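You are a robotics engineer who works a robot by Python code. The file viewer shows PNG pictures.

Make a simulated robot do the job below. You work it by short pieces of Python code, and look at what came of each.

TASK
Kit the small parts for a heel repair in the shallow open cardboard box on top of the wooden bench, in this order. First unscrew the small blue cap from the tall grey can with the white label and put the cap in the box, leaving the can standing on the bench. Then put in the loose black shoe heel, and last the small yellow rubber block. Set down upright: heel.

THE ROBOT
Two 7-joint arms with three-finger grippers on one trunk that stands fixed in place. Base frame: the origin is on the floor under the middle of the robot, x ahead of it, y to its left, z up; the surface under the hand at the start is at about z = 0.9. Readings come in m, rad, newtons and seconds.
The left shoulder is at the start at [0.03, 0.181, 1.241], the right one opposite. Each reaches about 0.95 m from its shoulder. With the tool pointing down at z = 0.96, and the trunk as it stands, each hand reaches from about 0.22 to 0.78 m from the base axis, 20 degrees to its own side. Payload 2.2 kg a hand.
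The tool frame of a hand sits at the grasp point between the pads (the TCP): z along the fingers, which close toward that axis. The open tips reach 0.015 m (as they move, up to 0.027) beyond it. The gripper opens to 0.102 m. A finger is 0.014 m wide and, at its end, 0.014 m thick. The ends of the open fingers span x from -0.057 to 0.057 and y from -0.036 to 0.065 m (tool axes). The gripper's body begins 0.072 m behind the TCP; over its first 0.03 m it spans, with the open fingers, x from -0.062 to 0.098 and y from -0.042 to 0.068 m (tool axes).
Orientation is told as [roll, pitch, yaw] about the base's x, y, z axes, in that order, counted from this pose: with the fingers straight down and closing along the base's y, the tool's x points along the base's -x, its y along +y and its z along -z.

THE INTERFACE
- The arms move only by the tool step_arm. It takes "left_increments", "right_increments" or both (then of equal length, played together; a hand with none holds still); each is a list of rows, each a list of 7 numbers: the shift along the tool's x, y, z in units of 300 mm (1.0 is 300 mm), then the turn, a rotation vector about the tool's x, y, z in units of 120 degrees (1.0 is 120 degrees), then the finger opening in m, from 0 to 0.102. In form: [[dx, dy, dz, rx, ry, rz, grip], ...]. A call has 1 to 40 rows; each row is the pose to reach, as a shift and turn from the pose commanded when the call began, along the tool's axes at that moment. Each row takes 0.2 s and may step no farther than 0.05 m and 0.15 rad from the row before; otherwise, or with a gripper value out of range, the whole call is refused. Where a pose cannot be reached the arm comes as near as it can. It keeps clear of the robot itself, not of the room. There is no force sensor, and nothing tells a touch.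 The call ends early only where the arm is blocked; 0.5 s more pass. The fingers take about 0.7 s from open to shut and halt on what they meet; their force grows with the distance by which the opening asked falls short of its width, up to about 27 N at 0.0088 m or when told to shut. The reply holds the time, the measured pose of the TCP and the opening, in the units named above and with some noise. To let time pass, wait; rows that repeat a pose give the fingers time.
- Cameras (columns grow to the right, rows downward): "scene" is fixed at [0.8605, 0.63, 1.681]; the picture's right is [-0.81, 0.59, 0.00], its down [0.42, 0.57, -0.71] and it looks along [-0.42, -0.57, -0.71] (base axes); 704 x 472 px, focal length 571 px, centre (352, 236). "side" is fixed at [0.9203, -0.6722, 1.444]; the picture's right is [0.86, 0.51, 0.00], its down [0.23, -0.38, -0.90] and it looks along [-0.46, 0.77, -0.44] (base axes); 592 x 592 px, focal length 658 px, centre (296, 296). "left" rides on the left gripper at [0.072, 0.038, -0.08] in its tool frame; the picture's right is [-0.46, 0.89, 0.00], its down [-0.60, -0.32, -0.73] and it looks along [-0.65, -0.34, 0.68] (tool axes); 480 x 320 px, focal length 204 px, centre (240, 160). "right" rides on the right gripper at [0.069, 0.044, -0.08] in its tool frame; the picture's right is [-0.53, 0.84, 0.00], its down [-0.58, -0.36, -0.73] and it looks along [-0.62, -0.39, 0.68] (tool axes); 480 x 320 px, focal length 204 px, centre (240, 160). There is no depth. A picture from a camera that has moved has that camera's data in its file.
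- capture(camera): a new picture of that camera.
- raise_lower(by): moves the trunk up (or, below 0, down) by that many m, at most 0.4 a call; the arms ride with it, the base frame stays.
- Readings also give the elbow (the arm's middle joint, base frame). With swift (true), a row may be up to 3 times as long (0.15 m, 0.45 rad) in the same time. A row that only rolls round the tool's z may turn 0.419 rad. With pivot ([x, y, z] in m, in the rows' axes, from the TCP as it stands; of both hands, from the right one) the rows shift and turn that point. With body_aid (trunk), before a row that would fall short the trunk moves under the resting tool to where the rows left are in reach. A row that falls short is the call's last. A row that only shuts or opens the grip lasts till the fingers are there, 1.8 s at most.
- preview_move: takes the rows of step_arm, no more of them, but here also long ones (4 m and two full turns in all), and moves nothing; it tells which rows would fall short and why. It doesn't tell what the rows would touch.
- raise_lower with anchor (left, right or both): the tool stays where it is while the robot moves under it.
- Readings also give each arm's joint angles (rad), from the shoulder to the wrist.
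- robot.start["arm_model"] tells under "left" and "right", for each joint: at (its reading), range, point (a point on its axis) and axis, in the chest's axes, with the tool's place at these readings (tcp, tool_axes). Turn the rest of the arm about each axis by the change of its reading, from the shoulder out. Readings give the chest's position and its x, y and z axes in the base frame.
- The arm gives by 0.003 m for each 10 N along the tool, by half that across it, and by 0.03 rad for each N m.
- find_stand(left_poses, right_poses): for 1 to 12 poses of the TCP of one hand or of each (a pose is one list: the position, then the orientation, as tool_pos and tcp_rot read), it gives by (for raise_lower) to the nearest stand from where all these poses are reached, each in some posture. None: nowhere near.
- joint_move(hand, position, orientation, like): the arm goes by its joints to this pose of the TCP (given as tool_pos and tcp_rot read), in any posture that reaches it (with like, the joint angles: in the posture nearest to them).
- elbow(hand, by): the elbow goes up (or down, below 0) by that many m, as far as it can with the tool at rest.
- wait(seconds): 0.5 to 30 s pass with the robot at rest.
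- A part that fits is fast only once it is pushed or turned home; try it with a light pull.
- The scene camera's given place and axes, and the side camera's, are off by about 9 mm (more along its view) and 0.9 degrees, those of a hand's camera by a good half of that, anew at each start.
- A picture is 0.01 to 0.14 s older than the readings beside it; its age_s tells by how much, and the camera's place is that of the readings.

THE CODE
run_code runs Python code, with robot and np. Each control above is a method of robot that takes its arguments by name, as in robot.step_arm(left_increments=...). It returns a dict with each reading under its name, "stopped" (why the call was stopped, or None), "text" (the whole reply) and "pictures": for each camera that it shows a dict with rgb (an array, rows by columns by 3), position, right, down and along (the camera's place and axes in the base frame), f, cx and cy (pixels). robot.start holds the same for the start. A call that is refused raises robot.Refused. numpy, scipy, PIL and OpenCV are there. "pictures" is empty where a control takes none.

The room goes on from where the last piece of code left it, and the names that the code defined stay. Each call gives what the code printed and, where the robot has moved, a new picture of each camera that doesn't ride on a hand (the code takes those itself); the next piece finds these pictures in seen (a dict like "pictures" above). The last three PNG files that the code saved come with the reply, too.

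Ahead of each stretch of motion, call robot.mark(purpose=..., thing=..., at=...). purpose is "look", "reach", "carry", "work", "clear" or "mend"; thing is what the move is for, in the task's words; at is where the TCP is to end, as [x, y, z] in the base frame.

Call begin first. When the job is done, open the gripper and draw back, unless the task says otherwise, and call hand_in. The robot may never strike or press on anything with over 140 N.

Request:
begin()

```text
The code runs in /workdir/runs/start0.
t: 0.0
left_tool_pos: [0.4238, 0.2553, 1.3081]
left_tcp_rot: [-0.002, -0.002, -0.001]
left_opening: 0.1001
left_joint angles: [-0.086, -0.047, 0.164, 1.745, -0.36, 1.325, 0.182]
left_elbow: [0.0807, 0.3052, 1.5896]
right_tool_pos: [0.4915, -0.0637, 1.2663]
right_tcp_rot: [0.0, 0.001, 0.0]
right_opening: 0.0996
right_joint angles: [-0.405, 0.25, 0.272, 1.524, -0.339, 1.255, 0.538]
right_elbow: [0.1893, -0.2285, 1.5693]
trunk travel left (down, up): [-0.325, 0.215]
chest position: [0.0031, 0.0022, 1.2399]
chest axes: [[1.0, 0.0, -0.0025], [0.0, 1.0, -0.0006], [0.0025, 0.0006, 1.0]]
at 0 s; pictures: scene, side
```

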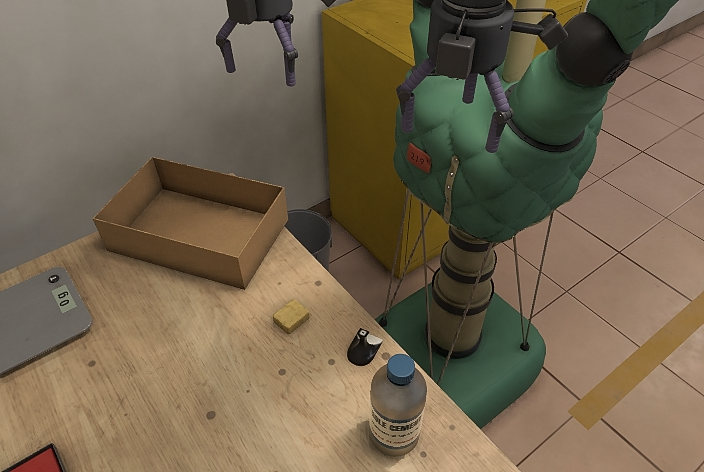

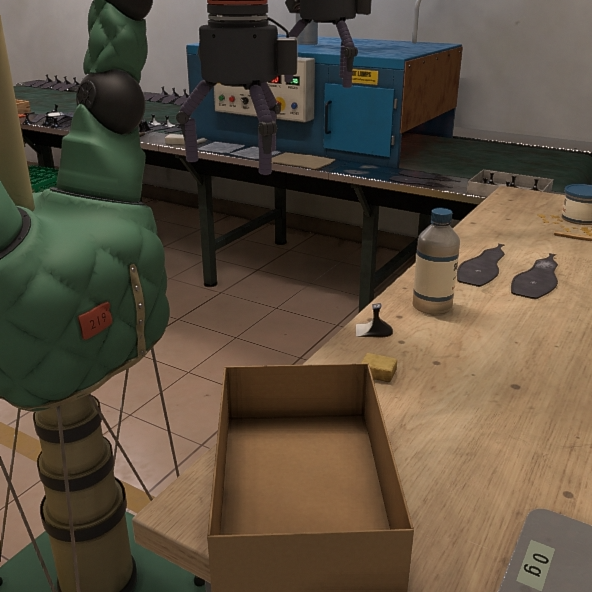

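```python
from PIL import Image
import cv2, json
s=robot.start
print(s.keys())
for k,v in s.items():
    if k not in('pictures','text'): print(k,v)
for c,p in s['pictures'].items():
    print(c,{k:v for k,v in p.items() if k!='rgb'})
def save(img,name,box=None,sc=1):
    im=Image.fromarray(img)
    if box: im=im.crop(box)
    if sc!=1: im=im.resize((int(im.width*sc),int(im.height*sc)),Image.BICUBIC)
    im.save(name)
P0=s['pictures']
save(P0['scene']['rgb'],'a.png',(250,280,470,472),5)
save(P0['side']['rgb'],'b.png',(330,190,490,400),5)
```

```text
dict_keys(['stopped', 'text', 't', 'left_tool_pos', 'left_tcp_rot', 'left_opening', 'left_joint angles', 'left_elbow', 'right_tool_pos', 'right_tcp_rot', 'right_opening', 'right_joint angles', 'right_elbow', 'trunk travel left (down, up)', 'chest position', 'chest axes', 'pictures', 'arm_model'])
stopped None
t 0.0
left_tool_pos [0.4238, 0.2553, 1.3081]
left_tcp_rot [-0.002, -0.002, -0.001]
left_opening 0.1001
left_joint angles [-0.086, -0.047, 0.164, 1.745, -0.36, 1.325, 0.182]
left_elbow [0.0807, 0.3052, 1.5896]
right_tool_pos [0.4915, -0.0637, 1.2663]
right_tcp_rot [0.0, 0.001, 0.0]
right_opening 0.0996
right_joint angles [-0.405, 0.25, 0.272, 1.524, -0.339, 1.255, 0.538]
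right_elbow [0.1893, -0.2285, 1.5693]
trunk travel left (down, up) [-0.325, 0.215]
chest position [0.0031, 0.0022, 1.2399]
chest axes [[1.0, 0.0, -0.0025], [0.0, 1.0, -0.0006], [0.0025, 0.0006, 1.0]]
arm_model {'left': {'at': [-0.08622, -0.048, 0.16441, 1.74498, -0.35919, 1.32401, 0.18221], 'range': [[-2.25147, 2.25147], [-1.46608, 2.05949], [-0.45379, 1.65806], [0.03491, 2.56563], [-2.86234, 2.86234], [-2.00713, 2.00713], [-3.00197, 3.00197]], 'point': [[0.0273, 0.1232, -0.1559], [0.0269, 0.1805, 0.0015], [0.0175, 0.2453, 0.1769], [0.0764, 0.3026, 0.3494], [0.1928, 0.2947, 0.3576], [0.4173, 0.2535, 0.3015], [0.4177, 0.2534, 0.2315]], 'axis': [[-0.0023, 0.3424, 0.9396], [0.087, 0.9361, -0.3409], [0.087, 0.9361, -0.3409], [0.087, 0.9361, -0.3409], [-0.9551, 0.1757, 0.2386], [0.181, 0.9835, 0.0006], [-0.0058, 0.0005, 1.0]], 'slides': [False, False, False, False, False, False, False], 'tcp': [0.4186, 0.2534, 0.073], 'tool_axes': [[-1.0, -0.0002, -0.0058], [-0.0002, 1.0, -0.0005], [0.0058, -0.0005, -1.0]]}, 'right': {'at': [-0.40527, 0.24993, 0.27279, 1.5228, -0.33842, 1.25507, 0.53756], 'range': [[-2.25147, 2.25147], [-1.46608, 2.05949], [-0.45379, 1.65806], [0.03491, 2.56563], [-2.86234, 2.86234], [-2.00713, 2.00713], [-3.00197, 3.00197]], 'point': [[0.0273, -0.1244, -0.156], [0.0269, -0.182, 0.0013], [0.069, -0.2271, 0.178], [0.1848, -0.2295, 0.3299], [0.2912, -0.1809, 0.3301], [0.4835, -0.0666, 0.258], [0.4837, -0.0666, 0.188]], 'axis': [[0.0023, 0.3435, -0.9392], [-0.395, 0.8631, 0.3147], [-0.395, 0.8631, 0.3147], [-0.395, 0.8631, 0.3147], [0.8181, 0.4863, -0.3069], [-0.5114, 0.8594, -0.0014], [0.0039, 0.0007, -1.0]], 'slides': [False, False, False, False, False, False, False], 'tcp': [0.4844, -0.0664, 0.0295], 'tool_axes': [[-1.0, 0.0008, -0.0039], [0.0008, 1.0, 0.0007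], [0.0039, 0.0007, -1.0]]}}
scene {'position': array([0.8605, 0.63  , 1.681 ]), 'right': array([-0.8065,  0.5912,  0.    ]), 'down': array([ 0.419 ,  0.5716, -0.7055]), 'along': array([-0.4171, -0.569 , -0.7087]), 'f': 570.9, 'cx': 352.0, 'cy': 236.0, 'age_s': 0.101}
right {'position': array([ 0.4224, -0.0209,  1.3452]), 'right': array([ 0.5337,  0.8456, -0.0022]), 'down': array([ 0.5783, -0.3632,  0.7305]), 'along': array([ 0.617 , -0.3911, -0.6829]), 'f': 204.1, 'cx': 240.0, 'cy': 160.0, 'age_s': 0.086}
left {'position': array([0.3526, 0.2926, 1.388 ]), 'right': array([4.643e-01, 8.856e-01, 4.000e-04]), 'down': array([ 0.6036, -0.3167,  0.7317]), 'along': array([ 0.6481, -0.3395, -0.6817]), 'f': 204.1, 'cx': 240.0, 'cy': 160.0, 'age_s': 0.098}
side {'position': array([ 0.9203, -0.6722,  1.444 ]), 'right': array([0.8575, 0.5145, 0.    ]), 'down': array([ 0.2272, -0.3787, -0.8972]), 'along': array([-0.4616,  0.7693, -0.4417]), 'f': 657.6, 'cx': 296.0, 'cy': 296.0, 'age_s': 0.104}
at 0 s; pictures: a.png, b.png
```

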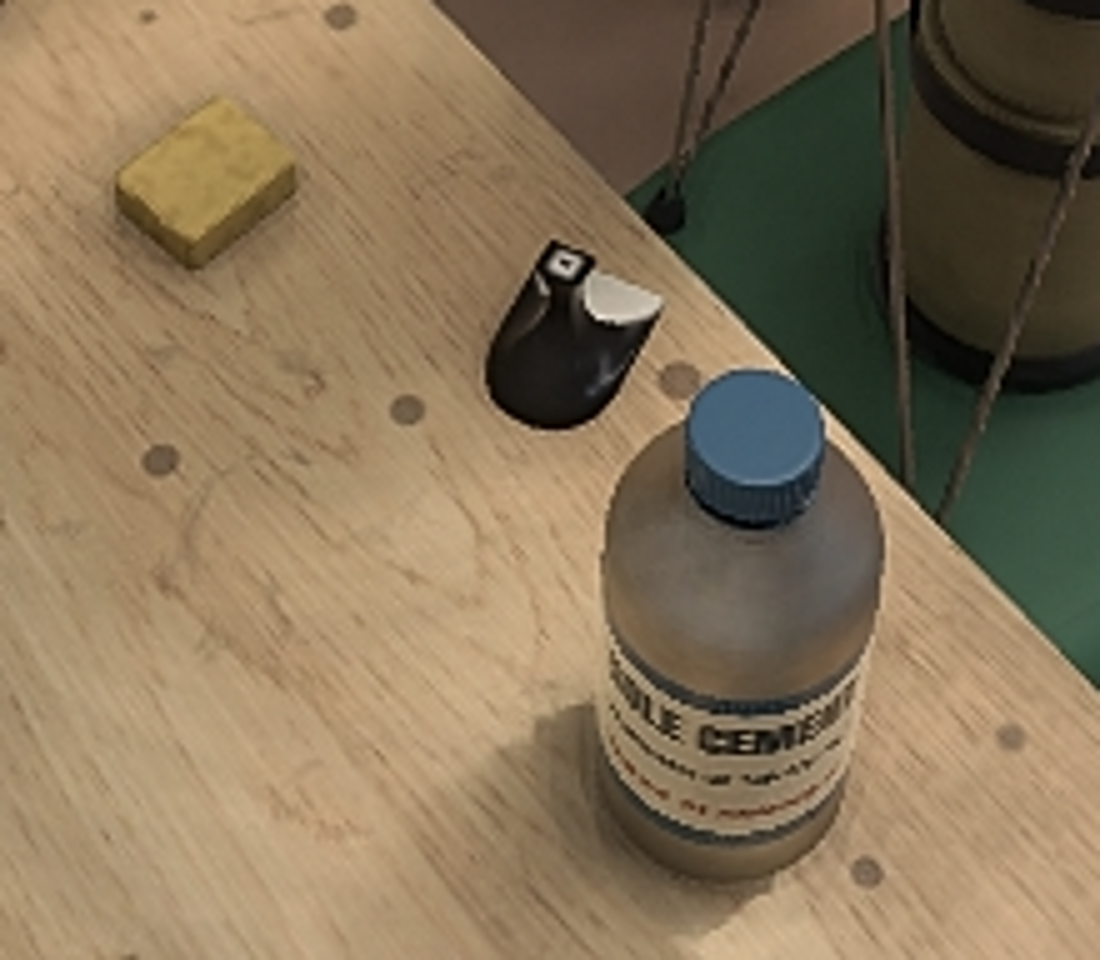

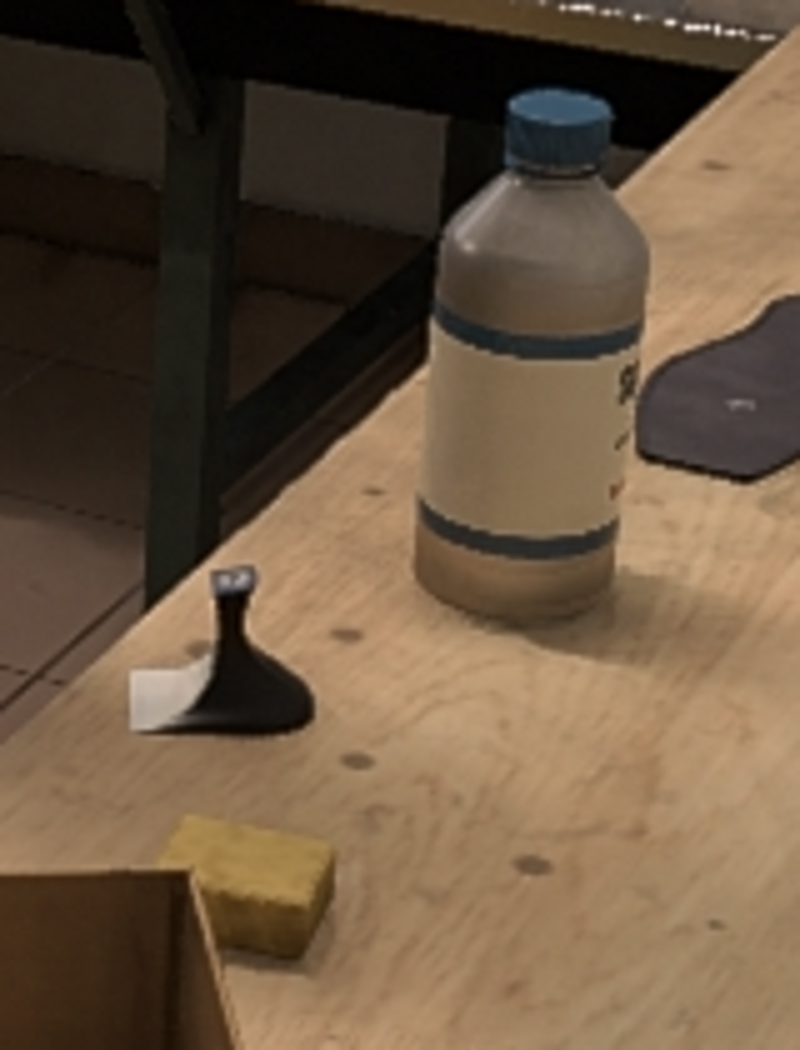

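```python
save(P0['left']['rgb'],'l.png',None,2.5)
save(P0['right']['rgb'],'r.png',None,2.5)
def ray(p,u,v):
    d=p['along']+p['right']*(u-p['cx'])/p['f']+p['down']*(v-p['cy'])/p['f']
    return np.array(p['position']),d/np.linalg.norm(d)
def tri(*rs):
    A=np.zeros((3,3));b=np.zeros(3)
    for o,d in rs:
        M=np.eye(3)-np.outer(d,d);A+=M;b+=M@o
    x=np.linalg.solve(A,b)
    return x,[round(float(np.linalg.norm(np.cross(x-o,d))),4) for o,d in rs]
def onz(p,u,v,z):
    o,d=ray(p,u,v);return o+d*(z-o[2])/d[2]
def proj(p,x):
    r=np.array(x)-p['position'];z=r@p['along']
    return np.array([p['cx']+p['f']*(r@p['right'])/z,p['cy']+p['f']*(r@p['down'])/z])
np.set_printoptions(precision=4,suppress=True)
S,D=P0['scene'],P0['side']
a=lambda x,y:(250+x/5-.4,280+y/5-.4)
b=lambda x,y:(330+x/5-.4,190+y/5-.4)
print('cap',tri(ray(S,*a(755,427)),ray(D,*b(560,107))))
print('heel',tri(ray(S,*a(566,263)),ray(D,*b(234,579))))
print('knot',tri(ray(S,*a(407,410)),ray(D,*b(357,761))))
print('knot',tri(ray(S,*a(160,461)),ray(D,*b(532,865))))
print('knot',tri(ray(S,*a(679,380)),ray(D,*b(345,635))))
print('block',tri(ray(S,*a(118,180)),ray(D,*b(303,910))))
print('block',tri(ray(S,*a(187,240)),ray(D,*b(334,848))))
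print('block',tri(ray(S,*a(295,165)),ray(D,*b(186,817))))
for n,s_,d_ in [('b1',(154,157),(209,537)),('b2',(286,187),(225,367)),('b3',(239,258),(368,364)),('b4',(94,219),(413,530))]:
    print(n,tri(ray(S,*s_),ray(D,*d_)))
```

```text
cap (array([0.5885, 0.3607, 1.0822]), [0.002, 0.002])
heel (array([0.5395, 0.2224, 0.9514]), [0.0019, 0.0019])
knot (array([0.5922, 0.2108, 0.9036]), [0.0025, 0.0025])
knot (array([0.6638, 0.1802, 0.9032]), [0.0032, 0.0032])
knot (array([0.5451, 0.2681, 0.923 ]), [0.0164, 0.0164])
block (array([0.6246, 0.0921, 0.9222]), [0.0032, 0.0032])
block (array([0.6193, 0.1268, 0.9233]), [0.0032, 0.0032])
block (array([0.5736, 0.1211, 0.9223]), [0.0037, 0.0037])
b1 (array([ 0.6346, -0.3405,  0.9883]), [0.0044, 0.0044])
b2 (array([ 0.4746, -0.1043,  0.9887]), [0.0014, 0.0014])
b3 (array([0.6289, 0.0008, 0.9855]), [0.0034, 0.0034])
b4 (array([ 0.7888, -0.2351,  0.9853]), [0.0059, 0.0059])
at 0 s; pictures: l.png, r.png
```

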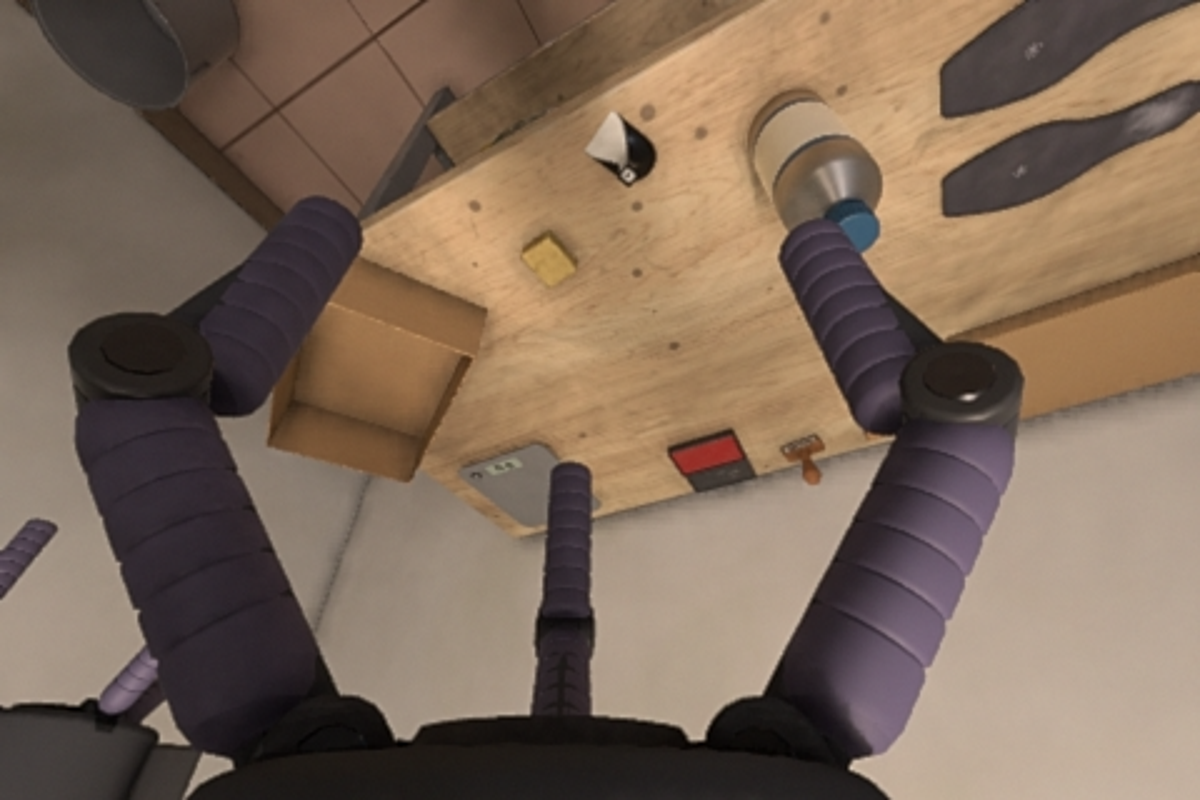

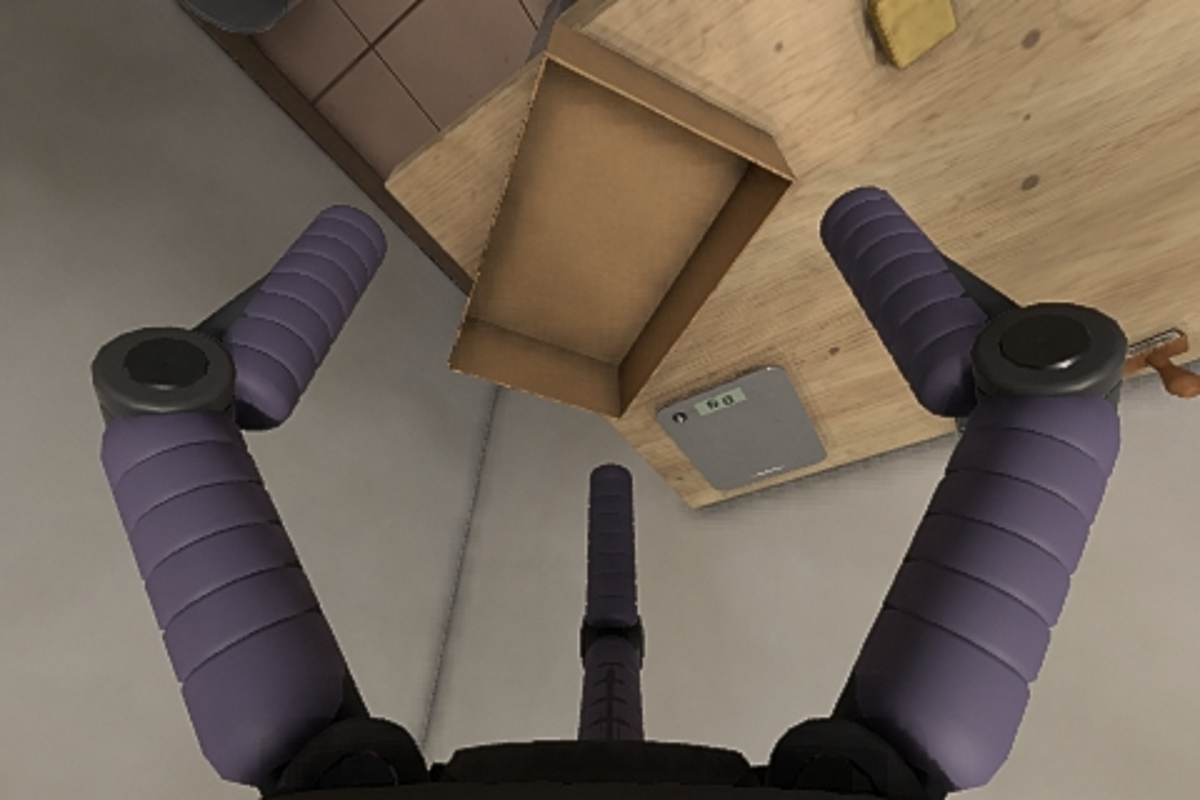

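```python
save(D['rgb'],'a.png',(160,0,390,190),5)
save(S['rgb'],'b.png',(370,0,600,170),5)
save(S['rgb'],'c.png',(190,0,350,100),6)
for h in('left','right'):
    print(h,proj(S,s[h+'_tool_pos']),proj(D,s[h+'_tool_pos']),proj(S,P0[h]['position']),proj(D,P0[h]['position']))
```

```text
left [465.0987 119.9595] [329.7412  71.6363] [548.2058  50.2454] [302.1266  12.1869]
right [275.7577  60.7984] [247.7558 147.2383] [329.2784   5.9936] [218.0105  65.8007]
at 0 s; pictures: a.png, b.png, c.png
```

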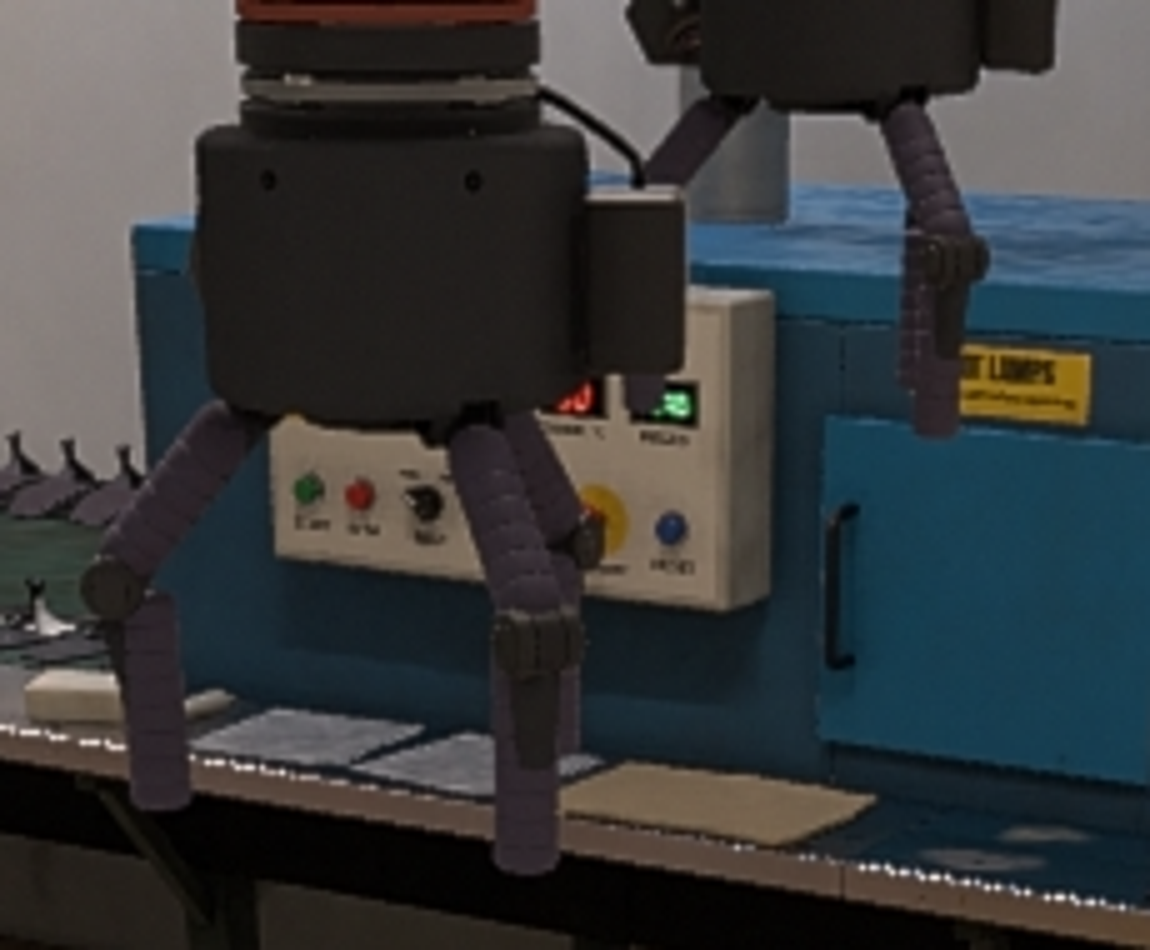

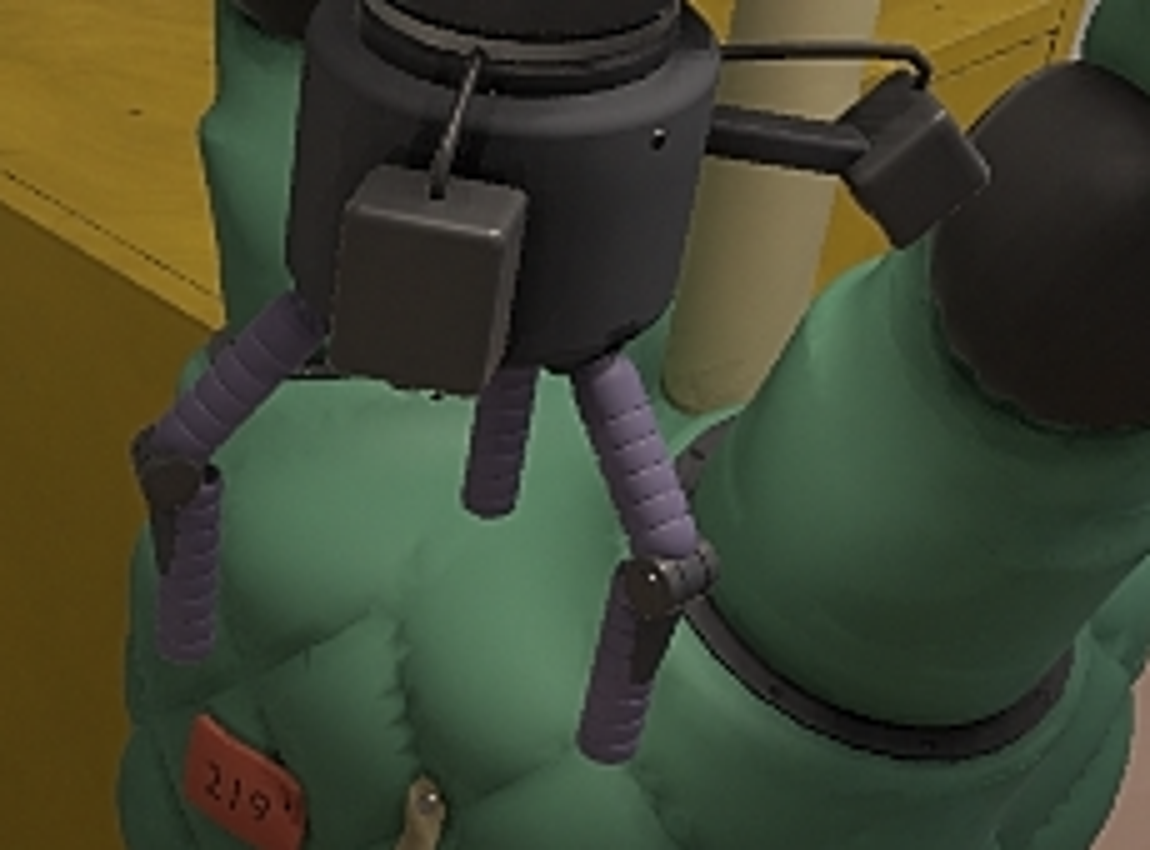

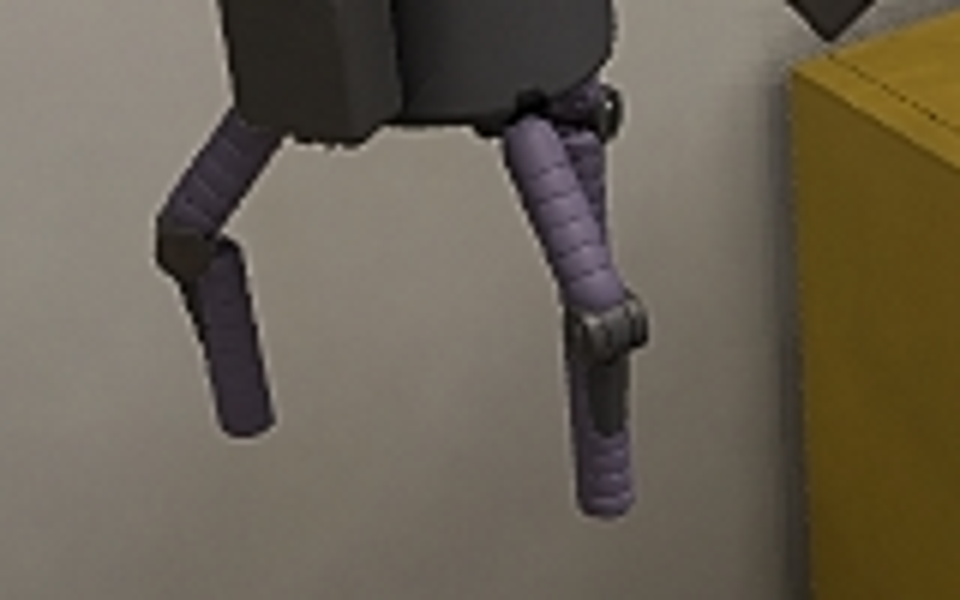

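```python
def cap_avg(c,n=4):
    ps=[robot.capture(camera=c) for _ in range(n)]
    p=dict(ps[-1]['pictures'][c])
    p['rgb']=np.mean([q['pictures'][c]['rgb'].astype(float) for q in ps],0).round().astype(np.uint8)
    for k in('position','right','down','along'):
        p[k]=np.mean([q['pictures'][c][k] for q in ps],0)
    p['cam']=c
    for h in('left','right'):
        p[h+'_pos']=np.mean([q[h+'_tool_pos'] for q in ps],0) if h+'_tool_pos' in ps[0] else None
        p[h+'_rot']=np.array(ps[-1][h+'_tcp_rot']) if h+'_tool_pos' in ps[0] else None
    p['last']={k:v for k,v in ps[-1].items() if k!='pictures'}
    return p
V={}
for c in('scene','side','left','right'): V[c+'0']=cap_avg(c)
print(V['left0']['last'])
for k,p in V.items(): print(k,p['position'],p['left_pos'],p['right_pos'])
from PIL import ImageDraw
def view(p,name,box=None,sc=3,pts=None,grid=True,gamma=1.0,lines=None):
    img=p['rgb'] if isinstance(p,dict) else p
    if gamma!=1: img=(255*(img/255.)**gamma).astype(np.uint8)
    if box is None: box=(0,0,img.shape[1],img.shape[0])
    im=Image.fromarray(img).crop(box);im=im.resize((im.width*sc,im.height*sc),Image.BICUBIC)
    d=ImageDraw.Draw(im)
    T=lambda u,v:((u-box[0]+.5)*sc-.5,(v-box[1]+.5)*sc-.5)
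    if grid:
        st=10 if sc>=5 else 20
        for u in range((box[0]//st+1)*st,box[2],st):
            x,_=T(u,0);d.line([(x,0),(x,6)],fill=(0,255,255));d.text((x-8,8),str(u),fill=(0,255,255))
        for v in range((box[1]//st+1)*st,box[3],st):
            _,y=T(0,v);d.line([(0,y),(6,y)],fill=(0,255,255));d.text((8,y-5),str(v),fill=(0,255,255))
    for q in (pts if pts is not None else []):
        x,y=T(q[0],q[1]);d.ellipse([x-1.5,y-1.5,x+1.5,y+1.5],fill=(255,0,0))
    for l in (lines or []):
        d.line([T(*q) for q in l],fill=(0,255,0),width=1)
    im.save(name)
view(V['left0'],'a.png',(100,0,380,220),5)
view(V['right0'],'b.png',(140,0,480,220),4)
view(V['scene0'],'c.png',(0,140,520,472),3)
```

```text
{'stopped': None, 'text': 'taken', 'taken': ''}
scene0 [0.8605 0.63   1.681 ] None None
side0 [ 0.9203 -0.6722  1.444 ] None None
left0 [0.3526 0.2926 1.388 ] None None
right0 [ 0.4224 -0.0209  1.3452] None None
at 0 s; pictures: a.png, b.png, c.png
```

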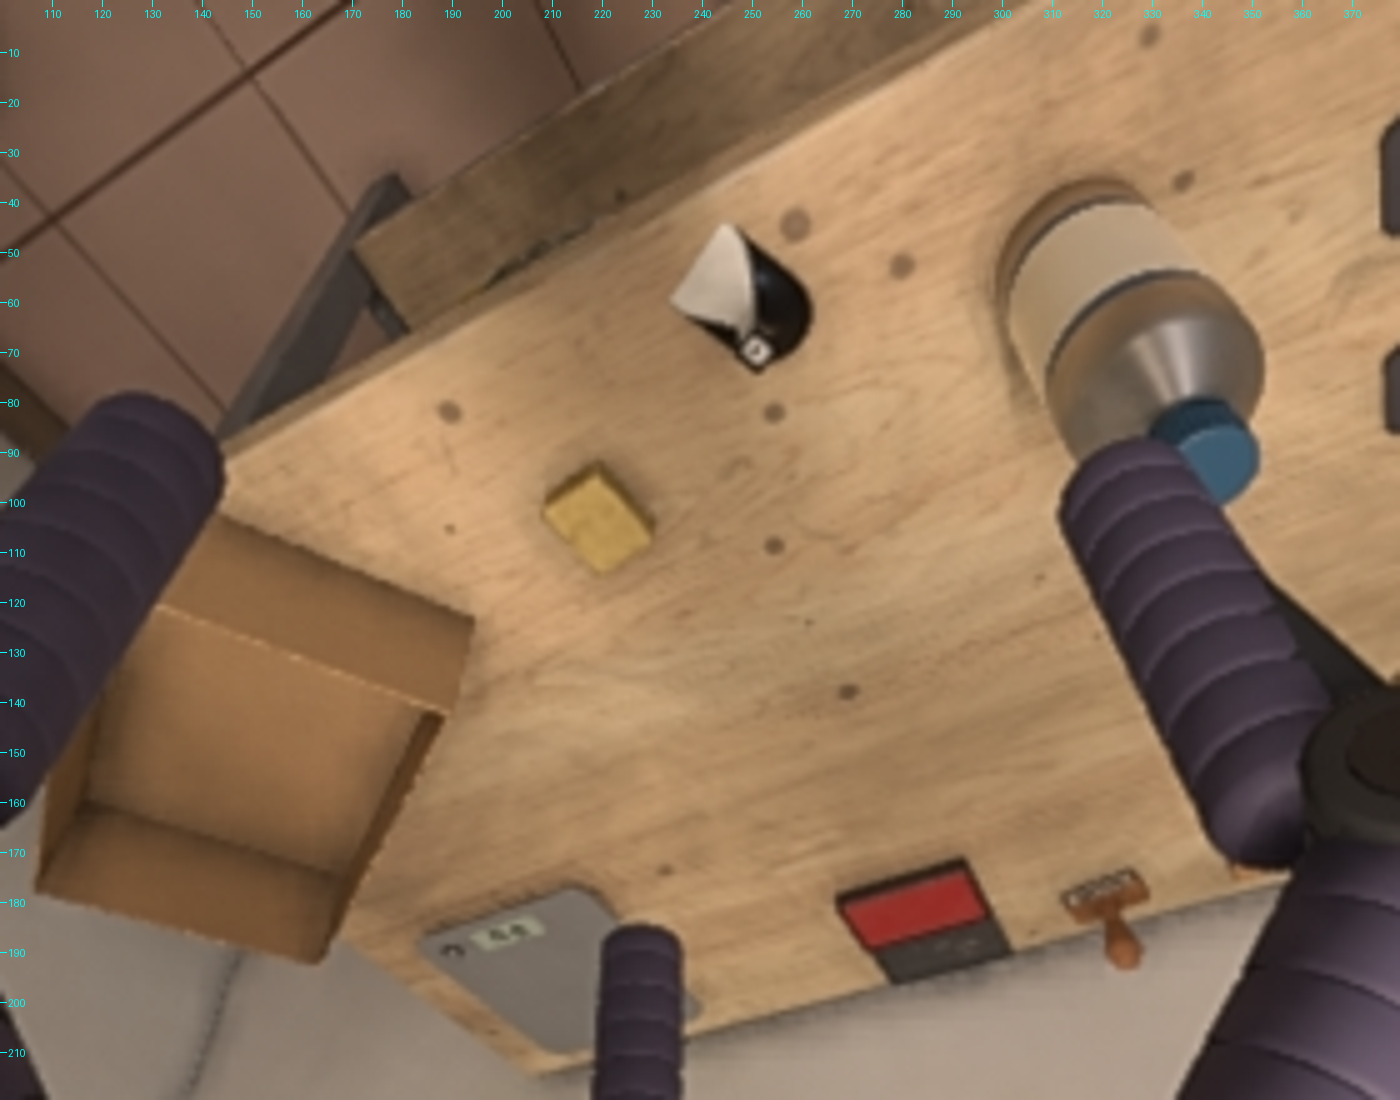

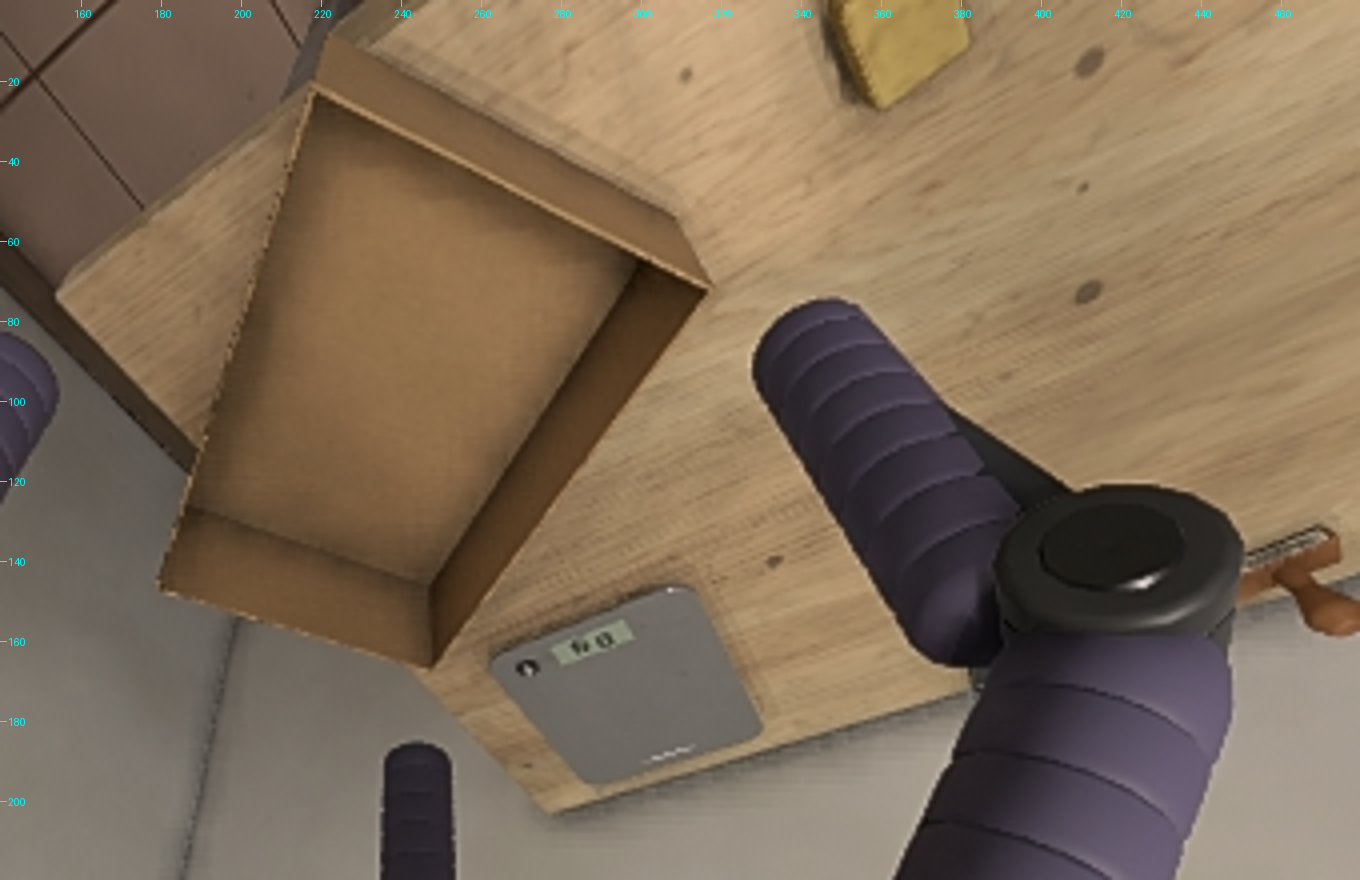

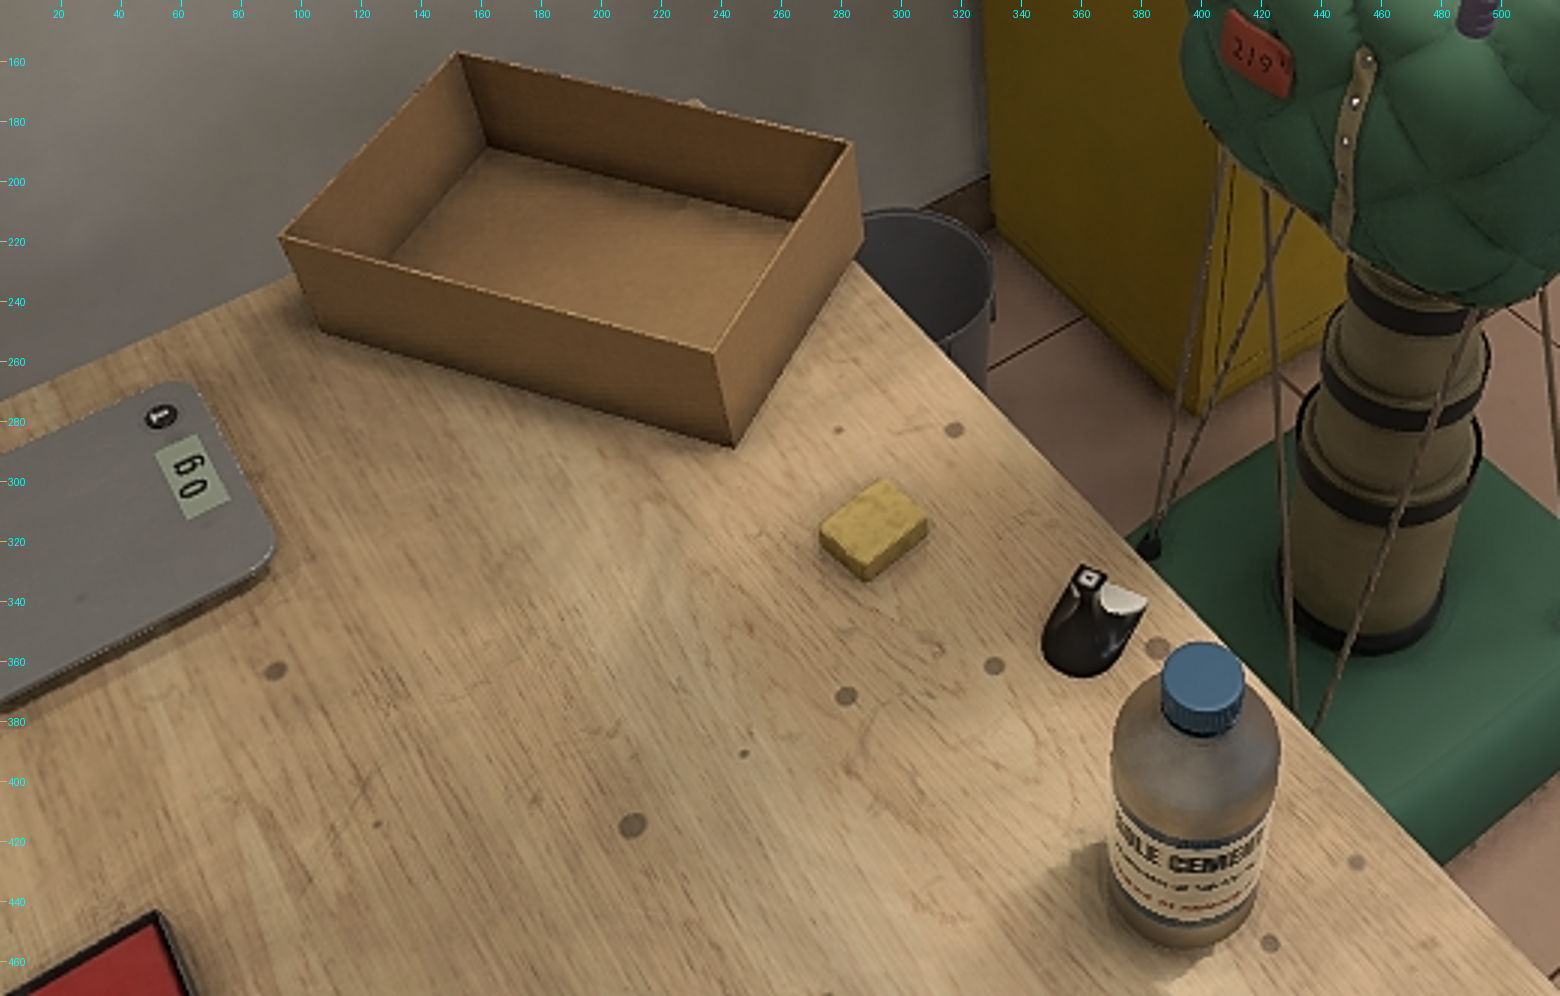

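```python
from scipy.spatial.transform import Rotation as Rot
from scipy.optimize import least_squares
R0=np.diag([-1.,1,-1])
def rpy2R(r): return Rot.from_euler('xyz',r).as_matrix()@R0
def R2rpy(R): return Rot.from_matrix(R@R0).as_euler('xyz')
def blob(p,u,v,r=5):
    g=p['rgb'].astype(float).sum(2)
    for it in range(3):
        u0,v0=int(round(u)),int(round(v))
        y0,x0=max(v0-r,0),max(u0-r,0)
        w=g[y0:v0+r+1,x0:u0+r+1]
        bg=np.median(np.r_[w[0],w[-1],w[:,0],w[:,-1]]);mn=w.min()
        m=np.clip((bg-w)/(bg-mn)-.35,0,.45)
        yy,xx=np.mgrid[y0:y0+w.shape[0],x0:x0+w.shape[1]]
        u,v=(m*xx).sum()/m.sum(),(m*yy).sum()/m.sum()
    return (u,v)
KS={'k1':(331,361.6),'k2':(281.7,371.6),'k3':(210.5,414.6),'k4':(91.5,363),'k5':(317.6,283),'k6':(279,283),'k7':(385.5,355.6),'k8':(451.8,427),'k9':(423,454),'k10':(247.6,391)}
K3={k:onz(S,*blob(V['scene0'],*v,7),0.903) for k,v in KS.items()}
view(V['side0'],'a.png',(300,230,592,540),4,pts=[proj(D,x) for x in K3.values()])
view(V['side0'],'b.png',(120,340,440,592),4)
for k,x in K3.items(): print(k,x,proj(D,x),proj(P0['left'],x),proj(P0['right'],x))
```

```text
k1 [0.5945 0.2111 0.903 ] [403.7078 343.272 ] [255.8347  87.449 ] [425.8469 -37.9226]
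k2 [0.6666 0.1804 0.903 ] [439.7196 364.1441] [256.5051 113.708 ] [404.5985  20.8729]
k3 [0.7887 0.1808 0.903 ] [520.3026 387.1426] [272.3607 142.3887] [406.7768  76.2005]
k4 [ 0.9004 -0.0091  0.903 ] [577.0568 495.2516] [236.618  178.4716] [331.6751 142.4645]
k5 [0.5214 0.0642 0.903 ] [320.5067 373.0027] [191.0873  88.7709] [317.8676 -23.5973]
k6 [0.5766 0.0237 0.903 ] [340.6485 397.3267] [191.664  111.5931] [305.0491  25.5868]
k7 [0.5208 0.2648 0.903 ] [376.1979 318.8506] [264.2373  48.8486] [ 480.0346 -140.8572]
k8 [0.5165 0.4039 0.903 ] [404.8435 288.7111] [329.2582  11.0641] [ 672.063  -285.1742]
k9 [0.5762 0.4091 0.903 ] [435.7471 294.7749] [336.8313  39.7872] [ 638.659  -188.2703]
k10 [0.7243 0.1773 0.903 ] [475.9567 375.7196] [263.4802 128.5865] [403.8147  50.4765]
at 0 s; pictures: a.png, b.png
```

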